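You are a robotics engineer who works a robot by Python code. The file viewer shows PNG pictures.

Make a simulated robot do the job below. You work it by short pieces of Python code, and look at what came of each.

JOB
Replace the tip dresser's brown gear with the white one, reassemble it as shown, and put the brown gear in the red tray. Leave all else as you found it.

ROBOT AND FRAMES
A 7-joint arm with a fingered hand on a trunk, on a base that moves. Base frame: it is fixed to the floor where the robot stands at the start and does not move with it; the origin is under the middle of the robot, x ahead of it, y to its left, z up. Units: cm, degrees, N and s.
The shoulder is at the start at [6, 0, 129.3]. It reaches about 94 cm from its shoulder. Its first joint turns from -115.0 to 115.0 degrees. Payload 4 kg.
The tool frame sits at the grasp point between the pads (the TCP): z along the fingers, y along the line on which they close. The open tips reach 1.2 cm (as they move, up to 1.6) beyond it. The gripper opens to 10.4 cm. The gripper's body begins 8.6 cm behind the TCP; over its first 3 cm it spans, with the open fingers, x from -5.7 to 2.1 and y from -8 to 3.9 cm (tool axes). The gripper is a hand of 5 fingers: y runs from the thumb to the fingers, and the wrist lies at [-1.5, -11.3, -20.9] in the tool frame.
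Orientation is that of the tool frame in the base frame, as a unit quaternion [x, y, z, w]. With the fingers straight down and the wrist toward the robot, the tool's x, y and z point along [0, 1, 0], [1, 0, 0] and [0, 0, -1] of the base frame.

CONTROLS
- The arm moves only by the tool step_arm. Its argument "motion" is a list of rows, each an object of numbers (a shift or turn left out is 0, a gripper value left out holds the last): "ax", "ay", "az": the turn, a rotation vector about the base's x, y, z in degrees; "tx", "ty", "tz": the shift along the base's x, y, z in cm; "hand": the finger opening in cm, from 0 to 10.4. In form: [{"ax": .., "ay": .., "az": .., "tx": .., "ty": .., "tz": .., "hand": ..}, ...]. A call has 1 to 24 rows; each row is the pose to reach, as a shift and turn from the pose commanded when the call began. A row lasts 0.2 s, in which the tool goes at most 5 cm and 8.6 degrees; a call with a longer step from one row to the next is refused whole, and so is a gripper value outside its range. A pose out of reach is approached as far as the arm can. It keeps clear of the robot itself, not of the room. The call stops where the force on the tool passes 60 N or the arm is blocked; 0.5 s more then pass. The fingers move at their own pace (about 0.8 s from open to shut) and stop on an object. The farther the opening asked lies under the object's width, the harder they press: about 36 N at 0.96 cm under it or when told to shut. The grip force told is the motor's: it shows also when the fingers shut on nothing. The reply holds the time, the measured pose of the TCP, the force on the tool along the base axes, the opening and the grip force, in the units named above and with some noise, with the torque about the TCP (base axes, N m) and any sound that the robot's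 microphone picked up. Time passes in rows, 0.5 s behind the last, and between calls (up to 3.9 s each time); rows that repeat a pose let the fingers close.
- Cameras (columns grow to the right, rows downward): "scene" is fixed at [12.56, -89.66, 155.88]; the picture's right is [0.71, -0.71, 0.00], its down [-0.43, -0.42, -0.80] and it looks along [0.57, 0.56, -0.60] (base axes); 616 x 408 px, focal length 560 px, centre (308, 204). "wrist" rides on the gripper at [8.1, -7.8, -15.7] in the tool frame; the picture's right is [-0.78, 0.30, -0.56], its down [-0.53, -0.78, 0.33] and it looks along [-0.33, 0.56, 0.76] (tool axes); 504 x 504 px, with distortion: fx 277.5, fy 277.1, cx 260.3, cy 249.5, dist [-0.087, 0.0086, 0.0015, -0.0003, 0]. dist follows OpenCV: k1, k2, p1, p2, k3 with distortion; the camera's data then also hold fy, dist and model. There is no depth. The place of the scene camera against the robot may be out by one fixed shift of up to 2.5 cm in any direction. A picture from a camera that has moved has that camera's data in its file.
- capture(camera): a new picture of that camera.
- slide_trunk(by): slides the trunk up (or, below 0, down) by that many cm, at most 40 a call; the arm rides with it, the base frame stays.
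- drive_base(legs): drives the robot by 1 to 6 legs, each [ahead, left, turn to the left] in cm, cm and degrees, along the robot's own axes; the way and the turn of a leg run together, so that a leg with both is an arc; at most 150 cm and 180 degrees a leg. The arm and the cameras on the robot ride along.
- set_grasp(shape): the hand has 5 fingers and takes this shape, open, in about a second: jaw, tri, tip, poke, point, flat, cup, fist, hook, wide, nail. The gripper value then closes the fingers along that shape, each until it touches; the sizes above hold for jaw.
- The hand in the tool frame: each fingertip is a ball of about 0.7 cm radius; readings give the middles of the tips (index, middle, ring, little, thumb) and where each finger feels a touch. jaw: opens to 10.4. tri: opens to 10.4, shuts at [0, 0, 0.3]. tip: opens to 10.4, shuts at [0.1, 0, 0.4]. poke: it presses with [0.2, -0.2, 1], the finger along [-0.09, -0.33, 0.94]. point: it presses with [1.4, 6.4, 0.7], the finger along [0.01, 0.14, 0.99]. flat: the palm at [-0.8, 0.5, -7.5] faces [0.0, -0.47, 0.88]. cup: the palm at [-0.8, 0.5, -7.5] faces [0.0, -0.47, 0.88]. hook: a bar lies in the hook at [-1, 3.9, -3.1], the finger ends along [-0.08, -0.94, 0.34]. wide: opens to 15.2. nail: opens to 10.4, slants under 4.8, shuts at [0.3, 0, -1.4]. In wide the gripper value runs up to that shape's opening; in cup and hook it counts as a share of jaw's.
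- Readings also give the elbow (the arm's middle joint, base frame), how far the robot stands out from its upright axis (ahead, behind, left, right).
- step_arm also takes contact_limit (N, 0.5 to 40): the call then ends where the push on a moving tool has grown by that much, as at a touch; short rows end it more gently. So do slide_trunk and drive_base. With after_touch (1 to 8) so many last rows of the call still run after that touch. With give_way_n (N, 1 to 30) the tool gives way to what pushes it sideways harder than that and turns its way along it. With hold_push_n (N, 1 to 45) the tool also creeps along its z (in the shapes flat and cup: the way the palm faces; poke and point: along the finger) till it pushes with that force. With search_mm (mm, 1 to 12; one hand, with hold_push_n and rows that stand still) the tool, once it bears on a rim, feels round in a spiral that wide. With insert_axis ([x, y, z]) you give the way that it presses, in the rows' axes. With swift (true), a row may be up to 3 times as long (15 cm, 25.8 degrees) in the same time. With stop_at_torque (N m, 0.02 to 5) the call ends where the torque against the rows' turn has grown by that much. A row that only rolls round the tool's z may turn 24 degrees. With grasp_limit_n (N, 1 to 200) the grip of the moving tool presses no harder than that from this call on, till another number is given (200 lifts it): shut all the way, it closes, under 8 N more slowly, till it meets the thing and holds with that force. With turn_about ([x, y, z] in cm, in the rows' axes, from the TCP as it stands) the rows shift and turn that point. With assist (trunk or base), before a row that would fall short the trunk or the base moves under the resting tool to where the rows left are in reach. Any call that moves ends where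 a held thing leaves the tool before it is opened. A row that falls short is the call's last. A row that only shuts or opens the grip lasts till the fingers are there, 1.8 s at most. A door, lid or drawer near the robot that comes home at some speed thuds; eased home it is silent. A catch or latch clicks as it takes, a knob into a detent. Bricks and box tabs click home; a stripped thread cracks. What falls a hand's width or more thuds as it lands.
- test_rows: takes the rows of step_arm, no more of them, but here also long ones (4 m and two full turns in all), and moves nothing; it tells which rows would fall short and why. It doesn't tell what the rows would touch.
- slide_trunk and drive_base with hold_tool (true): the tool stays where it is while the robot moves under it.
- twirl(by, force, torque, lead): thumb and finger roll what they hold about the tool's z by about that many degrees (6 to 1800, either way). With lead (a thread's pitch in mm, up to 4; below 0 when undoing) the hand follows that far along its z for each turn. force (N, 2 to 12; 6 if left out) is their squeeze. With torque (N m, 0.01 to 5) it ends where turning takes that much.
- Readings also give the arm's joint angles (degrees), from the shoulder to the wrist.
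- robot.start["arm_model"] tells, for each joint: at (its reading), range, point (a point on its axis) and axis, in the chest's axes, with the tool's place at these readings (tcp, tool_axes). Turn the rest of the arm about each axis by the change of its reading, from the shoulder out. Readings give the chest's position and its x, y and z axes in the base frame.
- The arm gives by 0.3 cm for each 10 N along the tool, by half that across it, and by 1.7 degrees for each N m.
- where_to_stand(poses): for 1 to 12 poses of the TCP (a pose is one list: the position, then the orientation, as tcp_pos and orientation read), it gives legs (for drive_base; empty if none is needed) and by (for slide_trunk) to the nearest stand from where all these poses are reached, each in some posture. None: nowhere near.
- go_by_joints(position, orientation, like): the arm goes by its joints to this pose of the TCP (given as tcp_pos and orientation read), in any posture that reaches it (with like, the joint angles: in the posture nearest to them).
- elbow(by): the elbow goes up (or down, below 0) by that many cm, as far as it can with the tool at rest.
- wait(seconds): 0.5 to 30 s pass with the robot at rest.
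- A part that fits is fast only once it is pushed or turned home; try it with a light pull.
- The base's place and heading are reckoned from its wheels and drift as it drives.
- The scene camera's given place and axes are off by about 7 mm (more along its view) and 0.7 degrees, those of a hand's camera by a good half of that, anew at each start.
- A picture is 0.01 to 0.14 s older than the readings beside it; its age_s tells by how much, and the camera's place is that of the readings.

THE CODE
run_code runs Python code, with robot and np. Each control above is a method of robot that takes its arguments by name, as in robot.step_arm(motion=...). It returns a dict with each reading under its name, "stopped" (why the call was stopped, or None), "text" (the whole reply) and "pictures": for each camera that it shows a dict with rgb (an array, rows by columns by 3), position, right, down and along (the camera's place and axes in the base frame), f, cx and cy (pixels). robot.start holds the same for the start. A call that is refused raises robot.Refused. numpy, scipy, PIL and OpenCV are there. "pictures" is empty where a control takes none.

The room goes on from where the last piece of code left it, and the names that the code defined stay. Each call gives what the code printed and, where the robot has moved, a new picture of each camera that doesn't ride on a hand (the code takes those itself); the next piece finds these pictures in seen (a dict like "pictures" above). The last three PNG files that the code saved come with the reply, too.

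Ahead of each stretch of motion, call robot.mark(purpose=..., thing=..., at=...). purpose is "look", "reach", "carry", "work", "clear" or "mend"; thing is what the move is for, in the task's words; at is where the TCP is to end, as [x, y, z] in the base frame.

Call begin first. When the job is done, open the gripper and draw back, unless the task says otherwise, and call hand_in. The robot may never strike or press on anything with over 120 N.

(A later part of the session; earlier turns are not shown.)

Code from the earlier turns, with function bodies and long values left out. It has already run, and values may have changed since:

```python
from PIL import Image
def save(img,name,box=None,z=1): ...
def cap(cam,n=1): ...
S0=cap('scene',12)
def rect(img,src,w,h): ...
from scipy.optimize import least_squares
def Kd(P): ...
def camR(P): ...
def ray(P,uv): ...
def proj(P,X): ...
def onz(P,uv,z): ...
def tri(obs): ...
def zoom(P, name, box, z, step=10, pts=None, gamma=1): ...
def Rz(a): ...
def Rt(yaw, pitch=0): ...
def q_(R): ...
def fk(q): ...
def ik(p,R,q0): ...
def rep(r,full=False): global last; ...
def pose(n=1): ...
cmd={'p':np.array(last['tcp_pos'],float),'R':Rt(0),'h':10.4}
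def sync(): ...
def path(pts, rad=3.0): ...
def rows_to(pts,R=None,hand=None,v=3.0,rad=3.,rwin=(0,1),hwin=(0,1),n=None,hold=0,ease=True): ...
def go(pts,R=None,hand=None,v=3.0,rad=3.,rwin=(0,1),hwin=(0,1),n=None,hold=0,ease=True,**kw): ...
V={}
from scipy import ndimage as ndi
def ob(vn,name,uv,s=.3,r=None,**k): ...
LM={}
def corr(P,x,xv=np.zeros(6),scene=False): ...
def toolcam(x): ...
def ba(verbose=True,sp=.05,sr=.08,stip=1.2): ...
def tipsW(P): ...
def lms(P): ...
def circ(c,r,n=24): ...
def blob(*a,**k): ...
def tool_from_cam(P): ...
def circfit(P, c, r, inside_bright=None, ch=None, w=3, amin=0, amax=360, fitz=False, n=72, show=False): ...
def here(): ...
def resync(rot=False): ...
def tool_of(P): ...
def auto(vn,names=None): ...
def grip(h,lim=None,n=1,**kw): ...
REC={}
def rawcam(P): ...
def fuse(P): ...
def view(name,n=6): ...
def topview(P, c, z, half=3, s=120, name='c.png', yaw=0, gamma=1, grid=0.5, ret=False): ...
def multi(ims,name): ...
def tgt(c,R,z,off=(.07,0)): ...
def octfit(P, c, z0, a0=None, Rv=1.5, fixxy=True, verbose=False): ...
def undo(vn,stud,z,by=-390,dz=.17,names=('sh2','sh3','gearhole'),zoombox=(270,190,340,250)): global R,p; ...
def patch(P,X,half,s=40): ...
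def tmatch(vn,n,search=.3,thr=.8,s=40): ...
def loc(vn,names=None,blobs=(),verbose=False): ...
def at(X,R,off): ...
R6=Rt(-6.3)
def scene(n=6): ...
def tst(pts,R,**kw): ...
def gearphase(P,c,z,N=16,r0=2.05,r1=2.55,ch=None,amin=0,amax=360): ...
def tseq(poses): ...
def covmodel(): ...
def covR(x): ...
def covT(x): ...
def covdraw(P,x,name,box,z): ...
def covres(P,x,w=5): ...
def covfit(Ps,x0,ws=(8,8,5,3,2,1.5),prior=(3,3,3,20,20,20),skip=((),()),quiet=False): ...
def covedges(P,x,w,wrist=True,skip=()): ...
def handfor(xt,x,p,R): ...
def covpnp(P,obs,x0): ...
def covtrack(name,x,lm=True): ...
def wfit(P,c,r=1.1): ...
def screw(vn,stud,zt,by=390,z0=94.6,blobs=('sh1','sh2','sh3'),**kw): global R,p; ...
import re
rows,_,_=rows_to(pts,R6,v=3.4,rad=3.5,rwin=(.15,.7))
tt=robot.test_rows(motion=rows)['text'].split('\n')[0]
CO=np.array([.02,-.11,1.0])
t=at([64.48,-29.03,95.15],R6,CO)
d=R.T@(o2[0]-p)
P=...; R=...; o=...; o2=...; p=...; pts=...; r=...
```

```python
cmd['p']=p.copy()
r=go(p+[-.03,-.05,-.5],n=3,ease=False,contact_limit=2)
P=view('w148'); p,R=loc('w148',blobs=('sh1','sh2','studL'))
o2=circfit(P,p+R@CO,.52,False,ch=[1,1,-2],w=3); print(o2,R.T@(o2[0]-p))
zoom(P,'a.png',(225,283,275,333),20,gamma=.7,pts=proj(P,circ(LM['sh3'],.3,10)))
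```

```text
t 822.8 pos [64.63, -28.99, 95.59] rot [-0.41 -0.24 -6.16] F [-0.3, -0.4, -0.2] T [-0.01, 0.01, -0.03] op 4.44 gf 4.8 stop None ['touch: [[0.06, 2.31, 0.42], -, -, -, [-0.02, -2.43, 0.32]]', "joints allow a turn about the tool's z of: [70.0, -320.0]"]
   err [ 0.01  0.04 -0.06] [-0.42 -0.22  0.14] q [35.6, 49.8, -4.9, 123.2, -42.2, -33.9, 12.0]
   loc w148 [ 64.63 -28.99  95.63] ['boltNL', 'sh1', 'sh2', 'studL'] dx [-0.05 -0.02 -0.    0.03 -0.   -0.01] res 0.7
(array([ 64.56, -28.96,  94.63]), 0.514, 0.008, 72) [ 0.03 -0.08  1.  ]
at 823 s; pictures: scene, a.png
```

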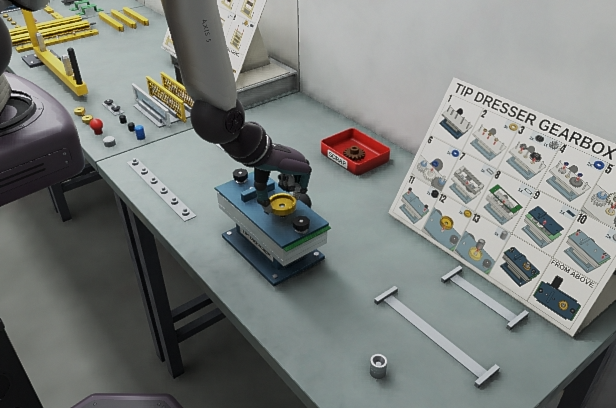

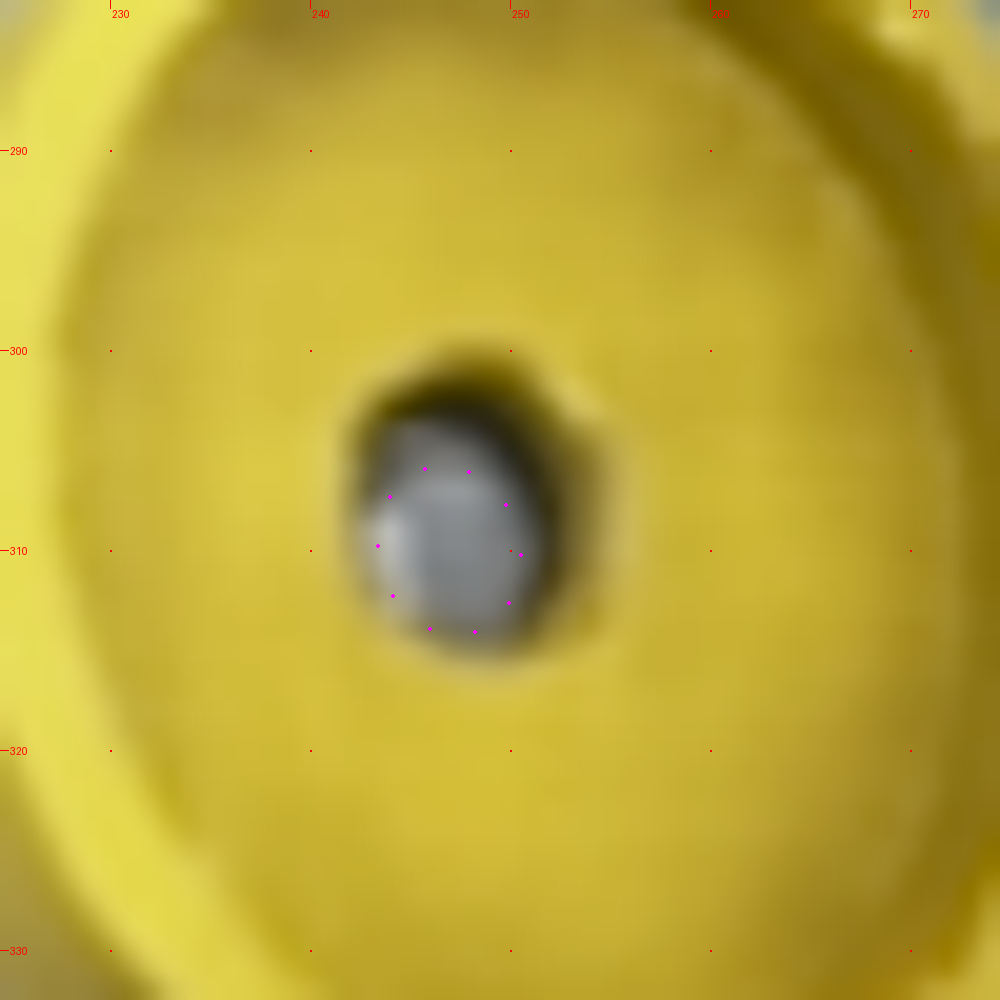

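```python
cmd['p']=p.copy()
t=p+[-.06,-.07,0]; t[2]=93.9
r=go([[t[0],t[1],p[2]-.02],t],v=.17,rad=.02,ease=False,contact_limit=2.2); print(r['fingertips'][0],r['fingertips'][4])
P=view('w149'); p,R=loc('w149',blobs=('sh1','sh2','studL'))
o=circfit(P,p+R@(CO-[0,0,.85]),2.5,True,ch=[1,1,-2],w=4,amin=20,amax=160); print(o)
zoom(P,'a.png',(190,250,310,370),8,pts=proj(P,circ(LM['sh3'],.3,10)))
```

```text
t 825.4 pos [64.53, -29.18, 93.95] rot [-0.49 -0.32 -6.16] F [0.9, 0.2, 1.5] T [-0.01, 0.04, -0.01] op 4.4 gf 4.5 stop None ['touch: [[0.0, 2.34, 0.37], -, -, -, [0.01, -2.52, 0.3]]', "joints allow a turn about the tool's z of: [70.0, -310.0]"]
   err [-0.04 -0.12  0.05] [-0.5  -0.3   0.14] q [35.2, 53.1, -5.5, 121.9, -40.6, -35.8, 10.4]
[0.01, 2.85, 0.46] [-0.05, -3.19, 0.22]
   loc w149 [ 64.58 -29.1   93.95] ['boltNL', 'sh1', 'sh2', 'studL'] dx [-0.    0.01 -0.02 -0.01  0.01  0.01] res 0.8
(array([ 64.52, -29.06,  93.8 ]), 2.517, 0.006, 68)
at 825 s; pictures: scene, a.png
```

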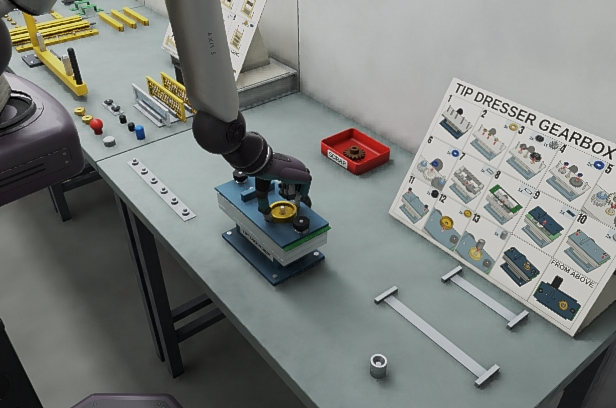

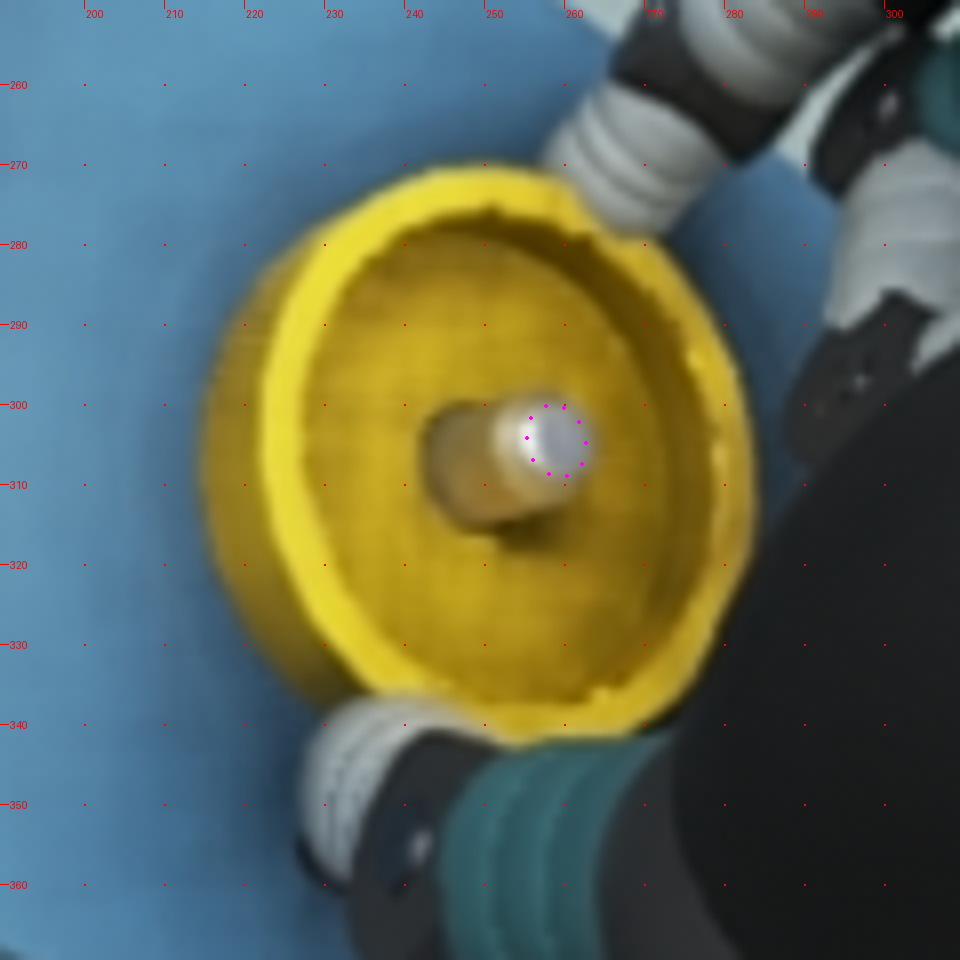

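```python
cmd['p']=p.copy()
robot.mark(purpose='clear',thing='yellow cup',at=[float(p[0]),float(p[1]),97])
r=grip(6.0)
P=view('w150'); p,R=loc('w150',blobs=('sh1','sh2','studL'))
for z in (93.83,93.93): print(circfit(P,[64.48,-29.03,z],2.5,True,ch=[1,1,-2],w=3,amin=20,amax=160))
for v in V:
    if re.fullmatch(r'w\d+',v) and int(v[1:])<20 and np.linalg.norm(tool_of(V[v])[0]-REC['cup_pick'][0])<1: print(v,circfit(V[v],[64.48,-29.03,93.93],2.5,True,ch=[1,1,-2],w=3,amin=20,amax=160))
S=scene()
ims=[topview(Q,[57.1,-58.2],84.5,half=3,s=80,ret=True) for Q in (V['w120'],V['w119'],V['w124'],S)]
W=Image.new('RGB',(960,960))
for i,im in enumerate(ims): W.paste(im,((i%2)*480,(i//2)*480))
W.save('a.png')
Rs=Rt(-30); t=tgt([57.1,-58.2],Rs,86.8,(.04,0)); cmd['p']=p.copy()
pts=[[p[0],p[1],98.3],[t[0]+1,t[1]+6,97],[t[0],t[1],91],t]
rows,_,_=rows_to(pts,Rs,v=3.2,rad=3.5,rwin=(.15,.8)); tt=robot.test_rows(motion=rows)['text'].split('\n')[0]; print(len(rows),tt)
```

```text
t 826.8 pos [64.61, -29.16, 93.92] rot [-0.41 -0.24 -6.16] F [0.4, -0.3, 0.0] T [-0.03, -0.04, 0.03] op 6.09 gf 0.0 stop None ['mean force: [0.04, 0.03, 0.7]', "joints allow a turn about the tool's z of: [70.0, -310.0]"]
   tips [[0.03, 3.74, 0.42], [-0.02, -3.82, 0.3]]
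   loc w150 [ 64.54 -29.09  93.88] ['boltNL', 'sh1', 'sh2', 'studL'] dx [-0.06  0.02 -0.07 -0.01 -0.02 -0.01] res 0.8
(array([ 64.49, -29.05,  93.83]), 2.507, 0.007, 67)
(array([ 64.45, -28.99,  93.93]), 2.491, 0.007, 67)
w12 (array([ 64.44, -29.01,  93.93]), 2.497, 0.007, 68)
w13 (array([ 64.49, -28.87,  93.93]), 2.492, 0.007, 69)
w14 (array([ 64.41, -28.98,  93.93]), 2.489, 0.006, 69)
17 every row is in reach
at 827 s; pictures: scene, a.png
```

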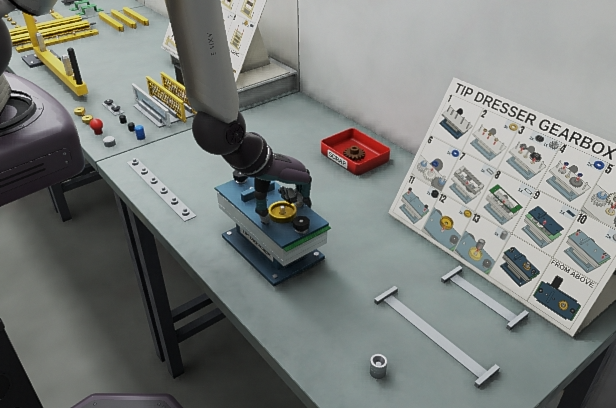

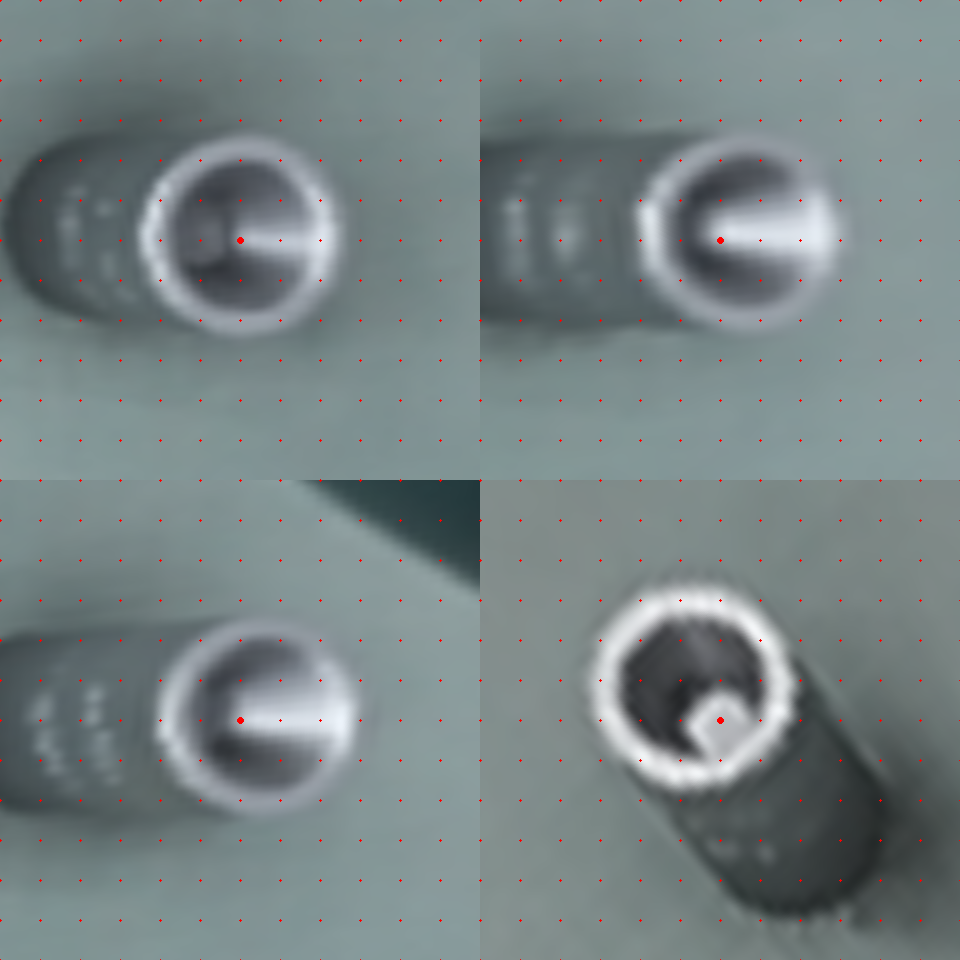

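```python
t=tgt([57.22,-58.05],Rs,86.9,(.04,0))
robot.mark(purpose='reach',thing='steel sleeve',at=[float(t[0]),float(t[1]),84.45])
pts=[[p[0],p[1],98.3],[t[0]+1,t[1]+6,97],[t[0],t[1],91],t]
r=go(pts,Rs,v=3.2,rad=3.5,rwin=(.15,.8),hand=3.6,hwin=(.25,1)); print(r['fingertips'][0],r['fingertips'][4])
P=view('w151'); p,R=loc('w151',blobs=()); S=scene()
for z in (84.85,84.95,85.05):
    o=circfit(P,[57.22,-58.05,z],1.2,None,w=2.5,amin=-120,amax=30); o2=circfit(P,o[0],.9,None,w=2); os_=circfit(S,[57.22,-58.05,z],1.2,True,w=1.5); print(z,o,o2,os_)
zoom(P,'a.png',(190,250,310,370),8,pts=proj(P,circ(o[0],1.2,20)))
```

```text
t 830.7 pos [57.22, -58.25, 86.91] rot [ -0.16  -0.33 -30.  ] F [0.6, 1.0, -0.2] T [-0.01, -0.02, 0.0] op 3.67 gf 0.1 stop None ["joints allow a turn about the tool's z of: [190.0, -110.0]"]
   err [ 0.02 -0.17  0.01] [-0.24 -0.27  0.  ] q [64.8, 71.9, -5.5, 83.7, -73.2, -26.8, 43.8]
[0.02, 2.51, 0.36] [0.06, -2.63, 0.31]
   loc w151 [ 57.25 -58.25  86.87] [] dx [0. 0. 0. 0. 0. 0.] res 0.0
84.85 (array([ 57.26, -57.9 ,  84.85]), 1.148, 0.011, 70) (array([ 57.23, -57.96,  84.85]), 0.942, 0.015, 59) (array([ 57.28, -58.  ,  84.85]), 1.216, 0.018, 66)
84.95 (array([ 57.19, -57.93,  84.95]), 1.21, 0.009, 35) (array([ 57.21, -57.91,  84.95]), 0.935, 0.016, 59) (array([ 57.21, -58.04,  84.95]), 1.215, 0.016, 66)
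85.05 (array([ 57.23, -57.79,  85.05]), 1.134, 0.01, 69) (array([ 57.2 , -57.84,  85.05]), 0.931, 0.016, 59) (array([ 57.15, -58.09,  85.05]), 1.214, 0.018, 66)
at 831 s; pictures: scene, a.png
```

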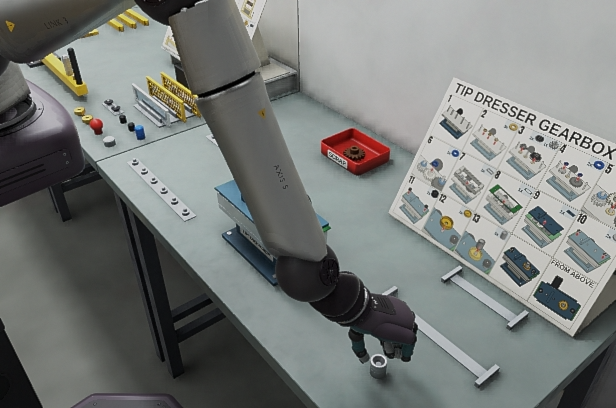

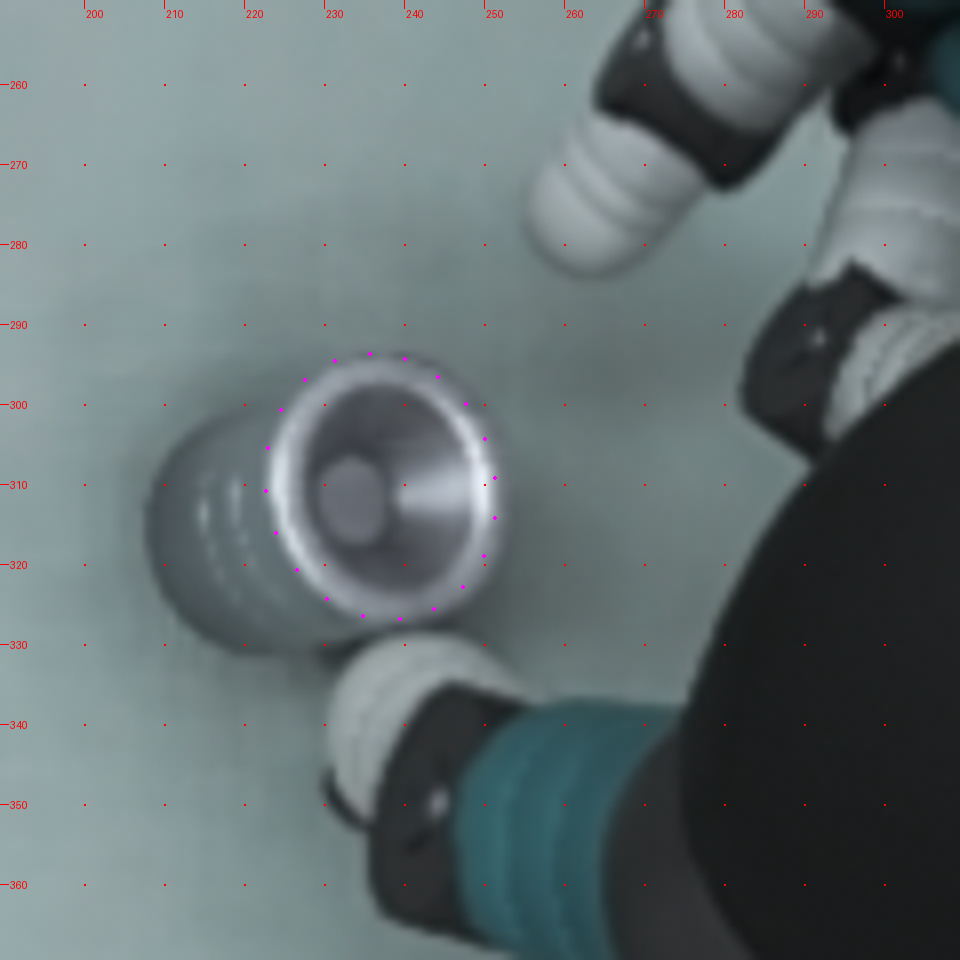

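```python
cmd['p']=p.copy(); t=tgt([57.22,-57.96],Rs,84.38,(.03,-.03)); t[:2]=p[:2]+.75*(t[:2]-p[:2])
r=go([[t[0],t[1],86.2],t],v=.7,rad=.4,contact_limit=2.5)
P=view('w152'); p,R=loc('w152',blobs=())
o=circfit(P,[57.22,-57.96,84.88],.94,None,w=2.5); print(o,R.T@(o[0]-p))
zoom(P,'a.png',(200,240,320,360),8,pts=proj(P,circ(o[0],.94,20)))
```

```text
t 832.5 pos [57.19, -57.91, 84.38] rot [ -0.16  -0.33 -30.  ] F [-0.7, 0.1, 0.2] T [0.0, -0.02, 0.0] op 3.67 gf 0.0 stop None ["joints allow a turn about the tool's z of: [180.0, -110.0]"]
   err [-0.05  0.15  0.  ] [-0.24 -0.27  0.  ] q [64.8, 75.4, -5.5, 81.8, -70.0, -27.2, 40.5]
   loc w152 [ 57.2  -57.88  84.38] [] dx [0. 0. 0. 0. 0. 0.] res 0.0
(array([ 57.25, -57.87,  84.88]), 0.99, 0.012, 51) [ 0.04  0.04 -0.5 ]
at 832 s; pictures: scene, a.png
```

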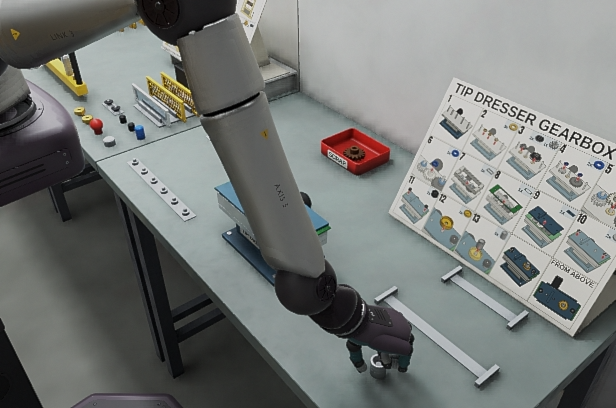

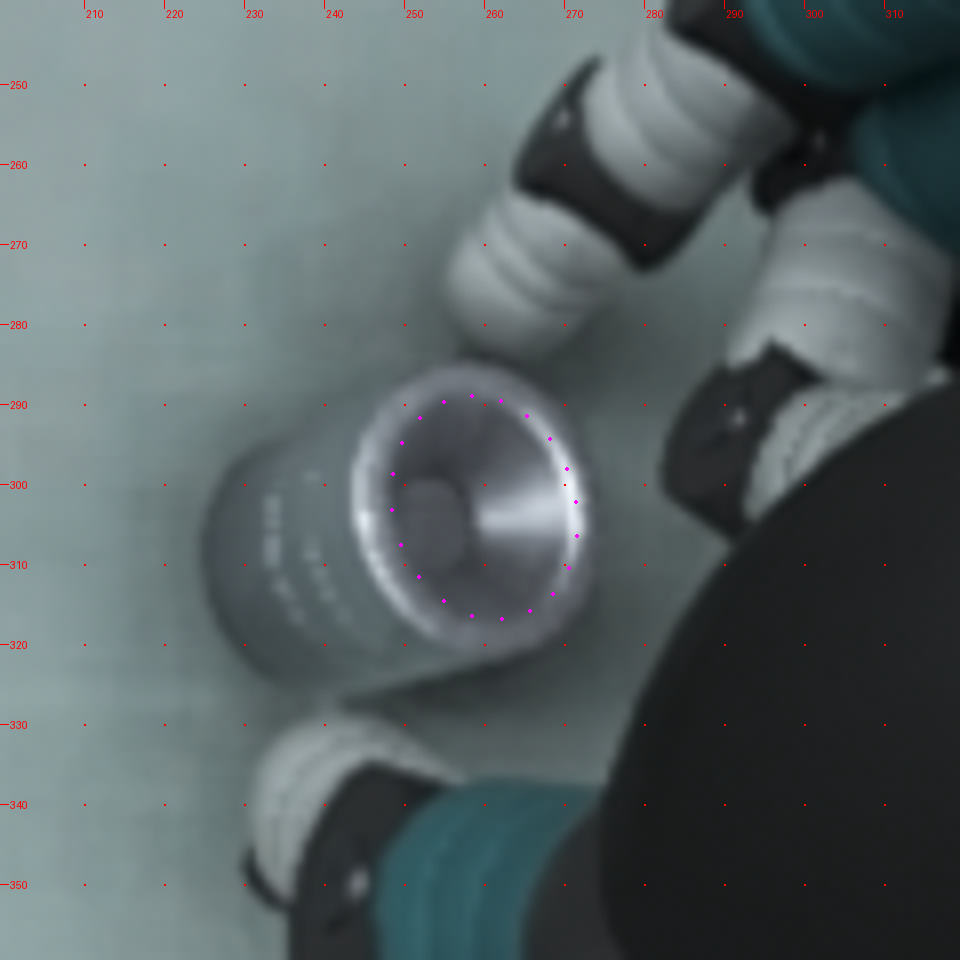

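```python
cmd['p']=p.copy()
r=grip(1.2,12)
P=view('w153'); p,R=loc('w153',blobs=())
def cylfit(P,c,L=2.8,r=1.22,show=None):
    # top rim (left half) and bottom rim (left half) give the axis of the sleeve
    a=circfit(P,c,r,None,w=2,amin=-130,amax=130); b=circfit(P,np.array(c)-[0,0,L],r,None,w=2.5,amin=20,amax=130); return a,b
def fixcirc(P,c,r,amin,amax,pol=None,w=2.5):
    img=P['fl'].mean(2); c=np.array(c,float)
    for it in range(3):
        a=np.radians(np.linspace(amin,amax,50)); d=np.c_[np.cos(a),np.sin(a),0*a]
        u=proj(P,c+r*d); nn=proj(P,c+(r+.01)*d)-u; nn/=np.linalg.norm(nn,axis=1)[:,None]
        t=np.arange(-w,w+.01,.1); G=u[:,None]+t[None,:,None]*nn[:,None]
        g=np.gradient(ndi.map_coordinates(img,[G[...,1],G[...,0]],order=3),axis=1); g=np.abs(g) if pol is None else (-g if pol else g)
        k=g.argmax(1); ok=(k>0)&(k<len(t)-1); X=np.array([onz(P,x,c[2]) for x in G[np.arange(len(a)),k][ok]])
        f=least_squares(lambda x:np.hypot(X[:,0]-x[0],X[:,1]-x[1])-r,c[:2],loss='cauchy',f_scale=.02); c[:2]=f.x; w=max(1.5,w*.7)
    return c
top=fixcirc(P,[57.26,-57.85,84.88],1.2,20,170,True); bot=fixcirc(P,[57.26,-57.85,82.1],1.2,40,170,False); print(top,bot,R.T@(top-p),R.T@(bot-p))
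zoom(P,'a.png',(200,240,320,360),8,pts=np.r_[proj(P,circ(top,1.2,20)),proj(P,circ(bot,1.2,20))])
```

```text
t 833.8 pos [57.19, -57.91, 84.36] rot [ -0.25  -0.25 -30.  ] F [0.6, 0.2, -0.7] T [0.03, 0.03, 0.03] op 2.09 gf 12.5 stop None ['mean force: [0.1, 0.15, 0.07]', 'touch: [[-0.01, 1.21, 0.37], -, -, -, [0.01, -1.25, 0.27]]', "joints allow a turn about the tool's z of: [180.0, -110.0]"]
   tips [[0.03, 1.63, 0.47], [-0.03, -1.85, 0.27]]
   loc w153 [ 57.2  -57.88  84.36] [] dx [0. 0. 0. 0. 0. 0.] res 0.0
[ 57.13 -57.7   84.88] [ 57.18 -57.78  82.1 ] [ 0.12 -0.15 -0.52] [ 0.09 -0.07  2.26]
at 834 s; pictures: scene, a.png
```

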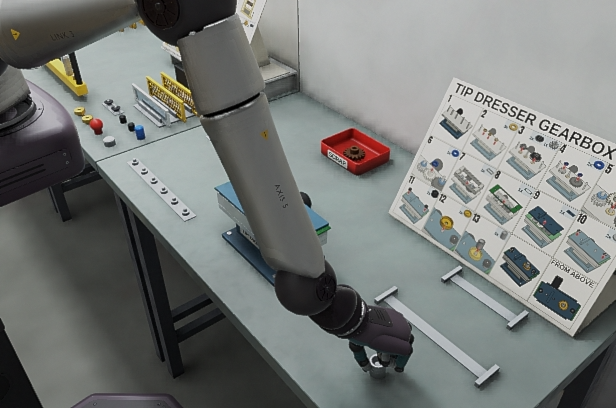

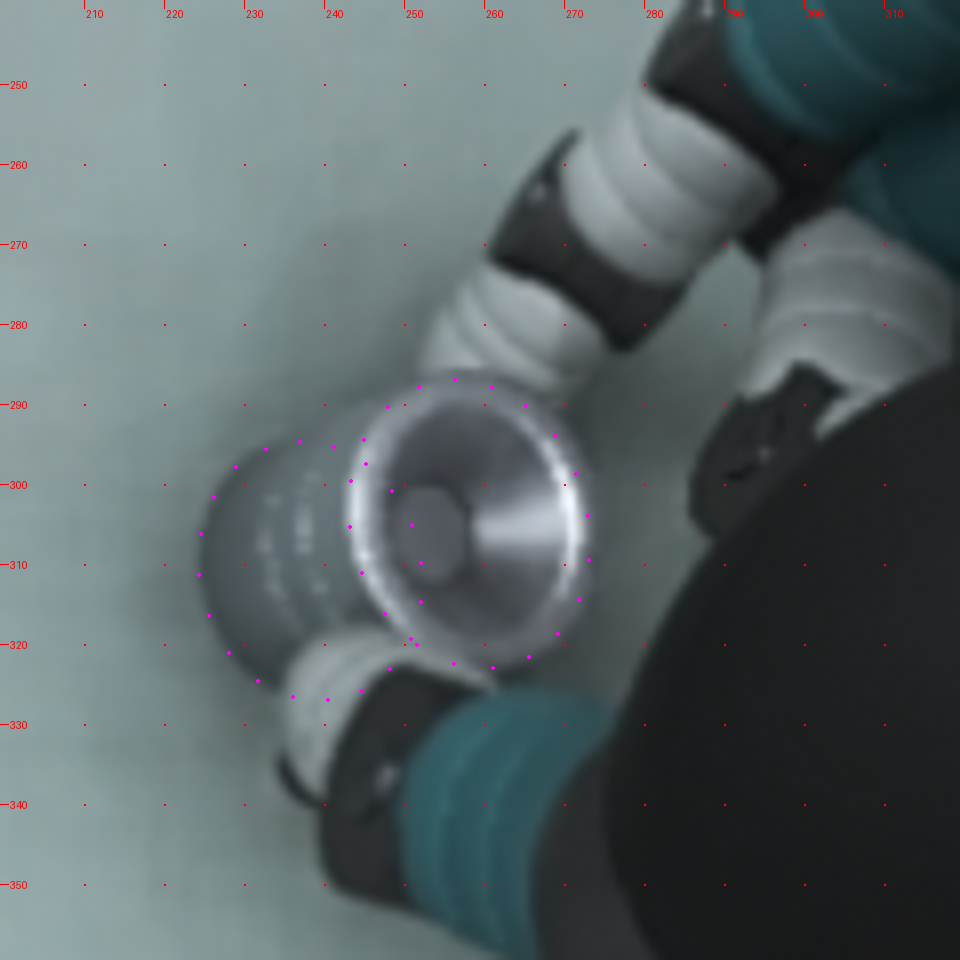

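```python
cmd['p']=p.copy(); SB=np.array([.08,-.07,2.26]); ST=np.array([.1,-.12,-.52])
t=at([64.48,-29.03,94.9],Rs,SB); print(t)
robot.mark(purpose='carry',thing='steel sleeve',at=[float(t[0]),float(t[1]),95.45])
pts=[[57.3,-57.5,92],[60,-47,99],[t[0],t[1]-.5,99.3],[t[0],t[1],98.4],t]
rows,_,_=rows_to(pts,Rs,v=2.5,rad=5); tt=robot.test_rows(motion=rows)['text'].split('\n')[0]; print(len(rows),tt)
r=go(pts,Rs,v=2.5,rad=5); print(r['fingertips'][0],r['fingertips'][4])
P=view('w154'); p,R=loc('w154',blobs=('sh1','sh2','studL')); S=scene()
top=fixcirc(P,p+R@ST,1.2,20,170,True); bot=fixcirc(P,p+R@SB,1.2,40,170,None); print(top,bot,R.T@(top-p),R.T@(bot-p))
zoom(P,'a.png',(190,250,310,370),8,pts=np.r_[proj(P,circ(top,1.2,20)),proj(P,circ(bot,1.2,20)),proj(P,circ(LM['sh3'],.3,10))])
zoom(S,'b.png',(250,165,320,235),14,step=0,gamma=.7,pts=np.r_[proj(S,circ(top,1.2,12)),proj(S,circ(bot,1.2,12)),proj(S,LM['sh3'])])
```

```text
[ 64.5  -29.13  97.16]
22 every row is in reach
t 839.0 pos [64.51, -29.09, 97.25] rot [ -0.25  -0.25 -30.  ] F [-0.5, -0.4, -0.3] T [0.02, 0.02, 0.01] op 2.15 gf 11.7 stop None ['touch: [[0.14, 1.14, 0.37], -, -, -, [0.03, -1.23, 0.29]]', "joints allow a turn about the tool's z of: [220.0, -340.0]"]
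   err [0.01 0.04 0.09] [-0.3  -0.17  0.  ] q [19.3, 47.1, -13.8, 127.7, -13.5, -32.5, 18.5]
[0.13, 1.55, 0.44] [-0.06, -1.66, 0.2]
   loc w154 [ 64.54 -29.12  97.27] ['sh1', 'sh2', 'studL'] dx [-0.01  0.01  0.   -0.   -0.01 -0.  ] res 0.2
[ 64.49 -28.92  97.79] [ 64.55 -28.99  95.01] [ 0.15 -0.14 -0.52] [ 0.13 -0.07  2.26]
at 839 s; pictures: scene, a.png, b.png
```

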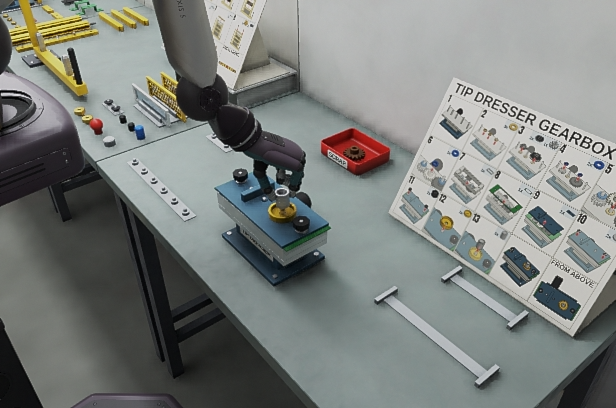

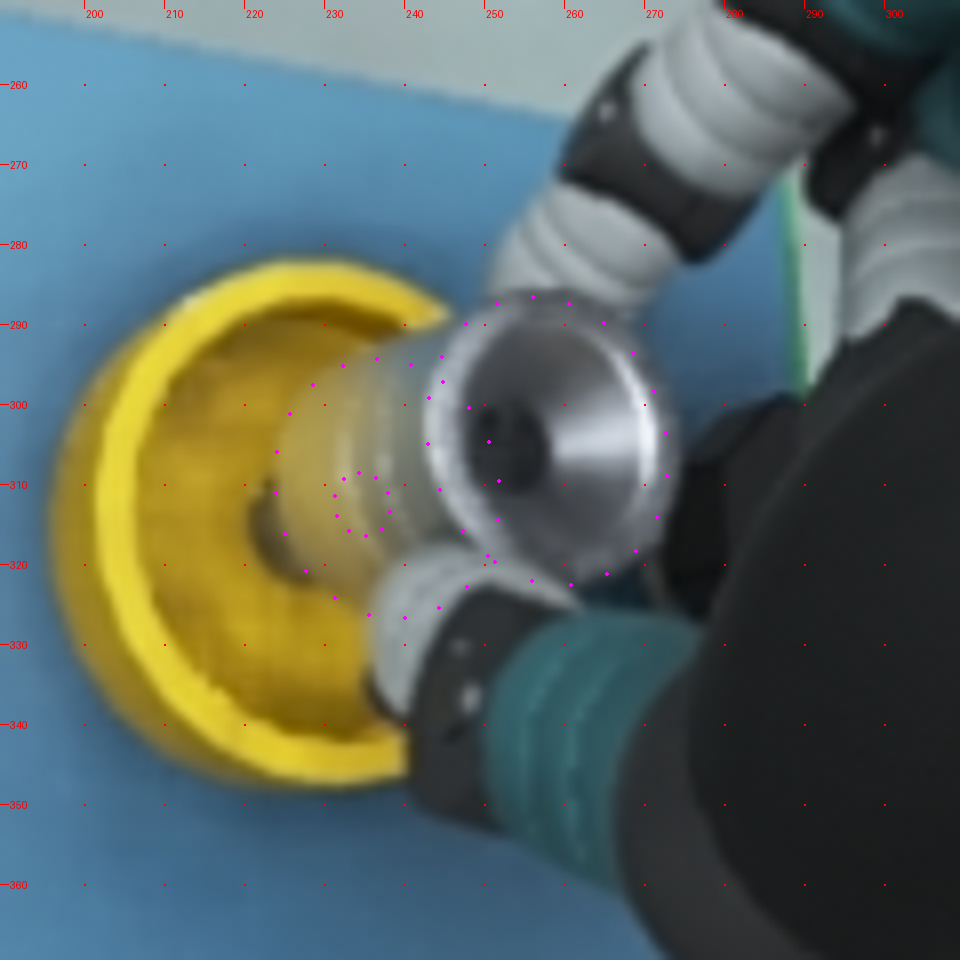

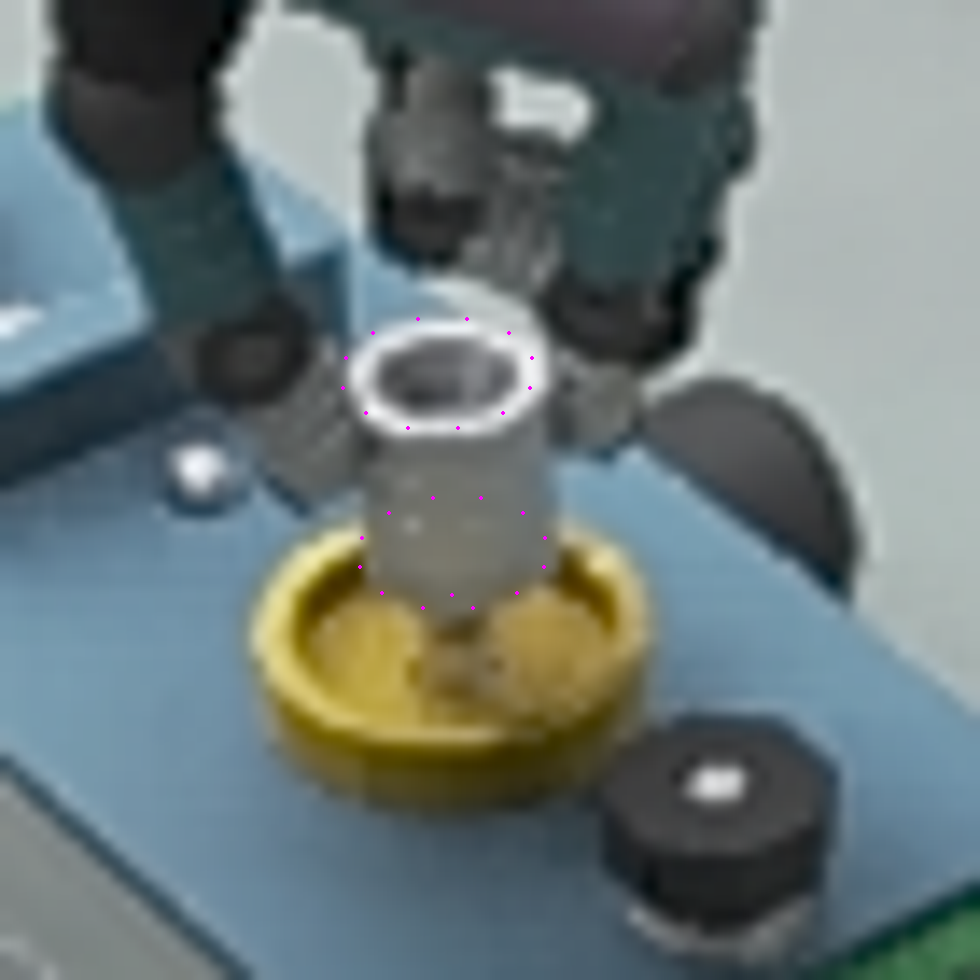

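```python
cmd['p']=p.copy()
t=p+[-.05,-.03,0]; t[2]=95.3
r=go([[t[0],t[1],96.95],t],v=.2,rad=.1,ease=False,contact_limit=4); print(r['fingertips'][0],r['fingertips'][4])
P=view('w155'); p,R=loc('w155',blobs=('sh1','sh2','studL')); S=scene()
top=fixcirc(P,p+R@ST,1.2,20,170,True); bot=fixcirc(P,p+R@SB,1.2,40,170,None); print(top,bot,R.T@(top-p),R.T@(bot-p))
zoom(P,'a.png',(190,250,310,370),8,pts=np.r_[proj(P,circ(top,1.2,20))])
zoom(S,'b.png',(250,165,320,235),14,step=0,gamma=.7)
```

```text
t 841.1 pos [64.47, -29.25, 96.17] rot [ -0.25  -0.25 -29.9 ] F [1.0, 0.4, -2.2] T [-0.02, -0.03, 0.02] op 2.22 gf 11.6 stop stopped in row 8: the force on the tool changed by as much as was asked; the commanded pose now lies on the row's line, as far along as the tool got ['touch: [[0.1, 1.19, 0.44], -, -, -, [-0.06, -1.13, 0.39]]', "joints allow a turn about the tool's z of: [220.0, -340.0]", "stopped in row 8: the force on the tool changed by as much as was asked; the commanded pose now lies on the row's line, as far along as the tool got"]
   err [-0.02 -0.1   0.87] [-0.3  -0.17  0.1 ] q [19.6, 49.3, -13.7, 127.2, -13.2, -34.1, 18.3]
[0.13, 1.55, 0.44] [0.12, -1.68, 0.17]
   loc w155 [ 64.42 -29.22  96.15] ['sh1', 'sh2'] dx [-0.05  0.03 -0.   -0.02 -0.03  0.  ] res 0.2
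[ 64.35 -28.99  96.67] [ 64.61 -29.07  93.89] [ 0.17 -0.17 -0.52] [0.22 0.08 2.26]
at 841 s; pictures: scene, a.png, b.png
```

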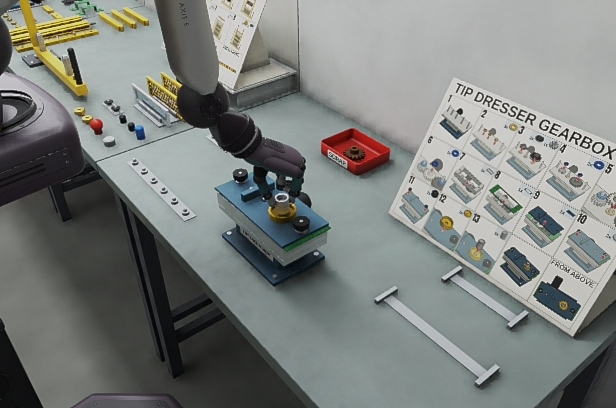

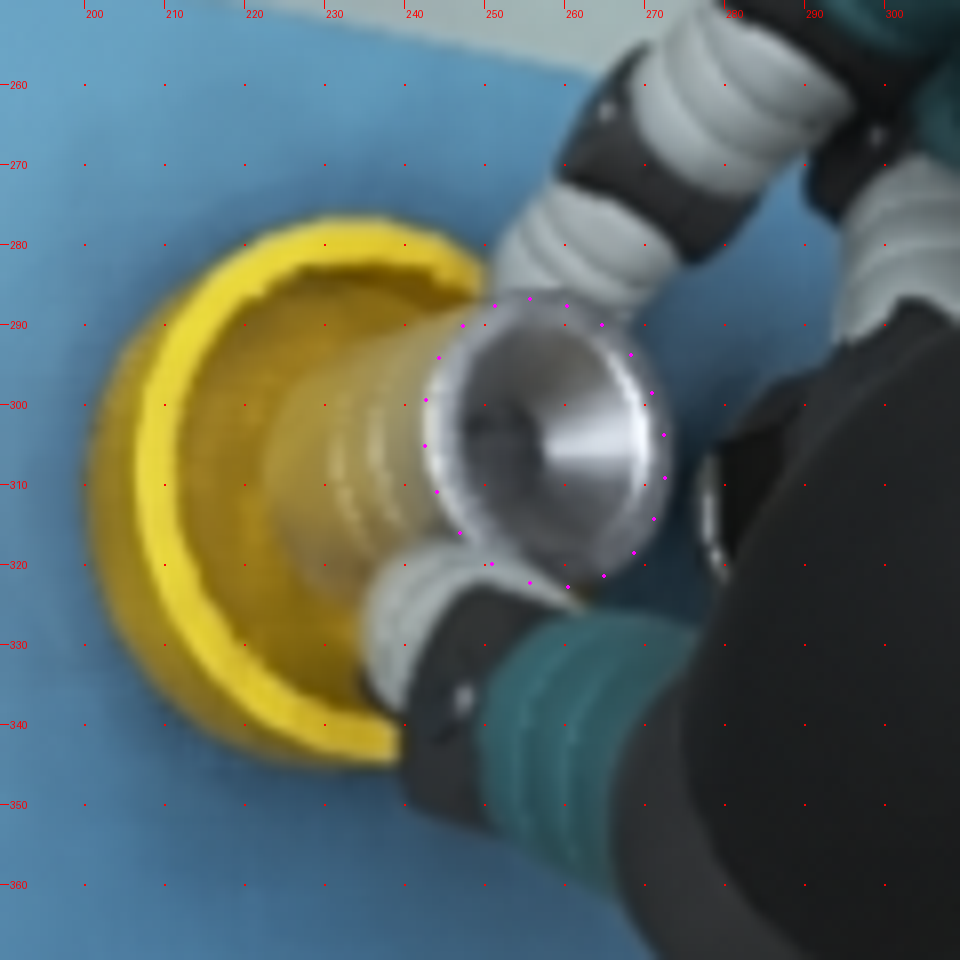

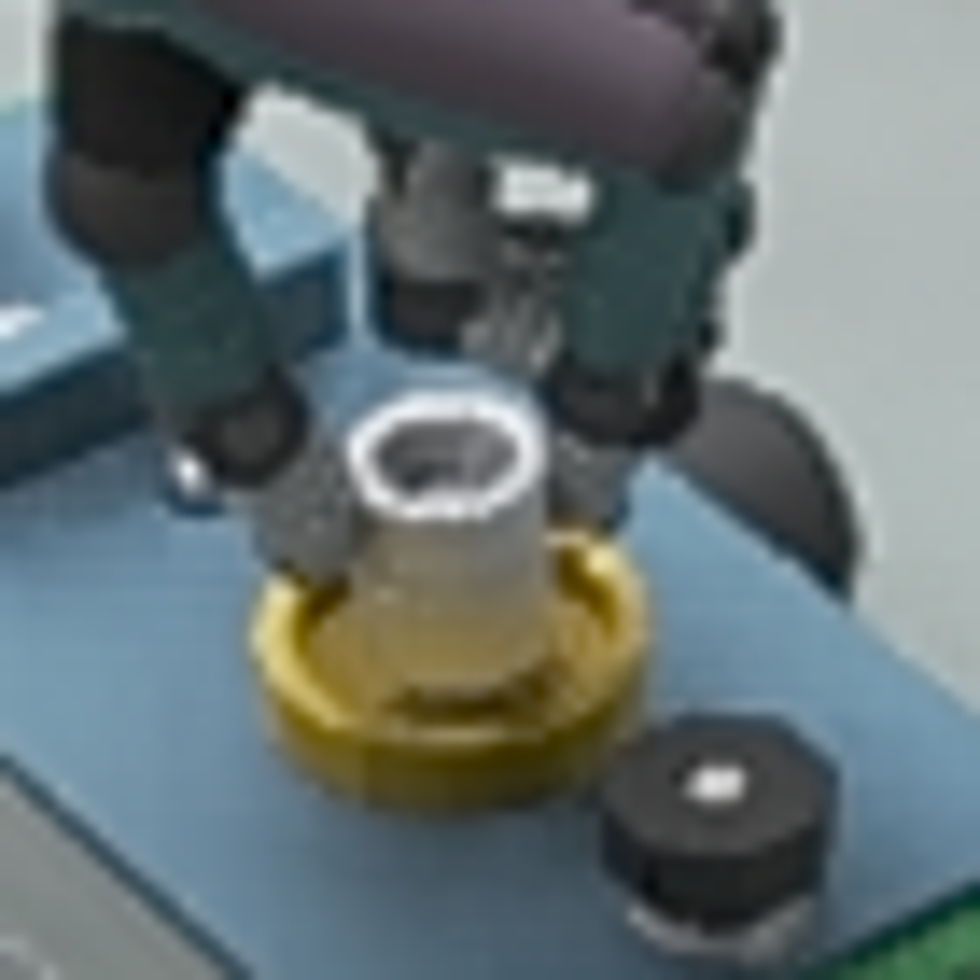

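```python
robot.mark(purpose='work',thing='steel sleeve',at=[64.5,-29.15,95.45])
cmd['p']=p.copy()
r=go(p+[.07,.04,-.08],n=1,hand=0,grasp_limit_n=36,hold=1,ease=False); print(r['fingertips'][0],r['fingertips'][4])
r=rep(robot.step_arm(motion=[{}]*8,hold_push_n=18)); print(r['fingertips'][0],r['fingertips'][4])
P=view('w156'); p,R=loc('w156',blobs=('sh1','sh2','studL')); S=scene()
for z in (95.95,96.2,96.45): print(fixcirc(P,[64.48,-29.03,z],1.2,20,170,True,w=4),fixcirc(S,[64.48,-29.03,z],1.2,0,360,True,w=2))
print('orig',fixcirc(S0,[64.48,-29.03,95.95],1.2,0,360,True,w=2))
zoom(P,'a.png',(190,250,310,370),8,pts=np.r_[proj(P,circ([64.48,-29.03,95.95],1.2,20))])
zoom(S,'b.png',(250,165,320,235),14,step=0,gamma=.7,pts=proj(S,circ([64.48,-29.03,95.95],1.2,12)))
```

```text
t 841.9 pos [64.4, -29.1, 96.27] rot [ -0.25  -0.41 -30.  ] F [-1.4, -1.0, 1.1] T [0.03, 0.02, -0.01] op 1.74 gf 36.3 stop None ['touch: [[0.02, 1.25, 0.37], -, -, -, [0.1, -1.02, 0.31]]', "joints allow a turn about the tool's z of: [220.0, -340.0]"]
   err [-0.09  0.08  0.2 ] [-0.34 -0.33  0.  ] q [19.4, 49.2, -13.7, 127.2, -13.0, -34.0, 18.3]
[-0.01, 1.54, 0.45] [0.07, -1.38, 0.24]
t 843.8 pos [64.42, -29.08, 95.58] rot [ -0.16  -0.33 -29.9 ] F [-3.7, 2.7, 13.4] T [0.01, -0.01, -0.01] op 1.75 gf 36.3 stop None ['mean force: [-3.24, 1.56, 9.31]', 'touch: [[-0.03, 1.26, 0.35], -, -, -, [0.03, -1.05, 0.28]]', "joints allow a turn about the tool's z of: [220.0, -340.0]", 'heard: snap']
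[-0.02, 1.74, 0.39] [0.09, -1.46, 0.26]
   loc w156 [ 64.4  -29.07  95.53] ['sh1', 'sh2'] dx [ 0.01 -0.01 -0.    0.    0.    0.  ] res 0.2
[ 64.58 -29.03  95.95] [ 64.59 -29.13  95.95]
[ 64.53 -28.87  96.2 ] [ 64.36 -29.39  96.2 ]
[ 64.47 -28.72  96.45] [ 64.39 -28.83  96.45]
orig [ 64.49 -29.02  95.95]
at 844 s; pictures: scene, a.png, b.png
```

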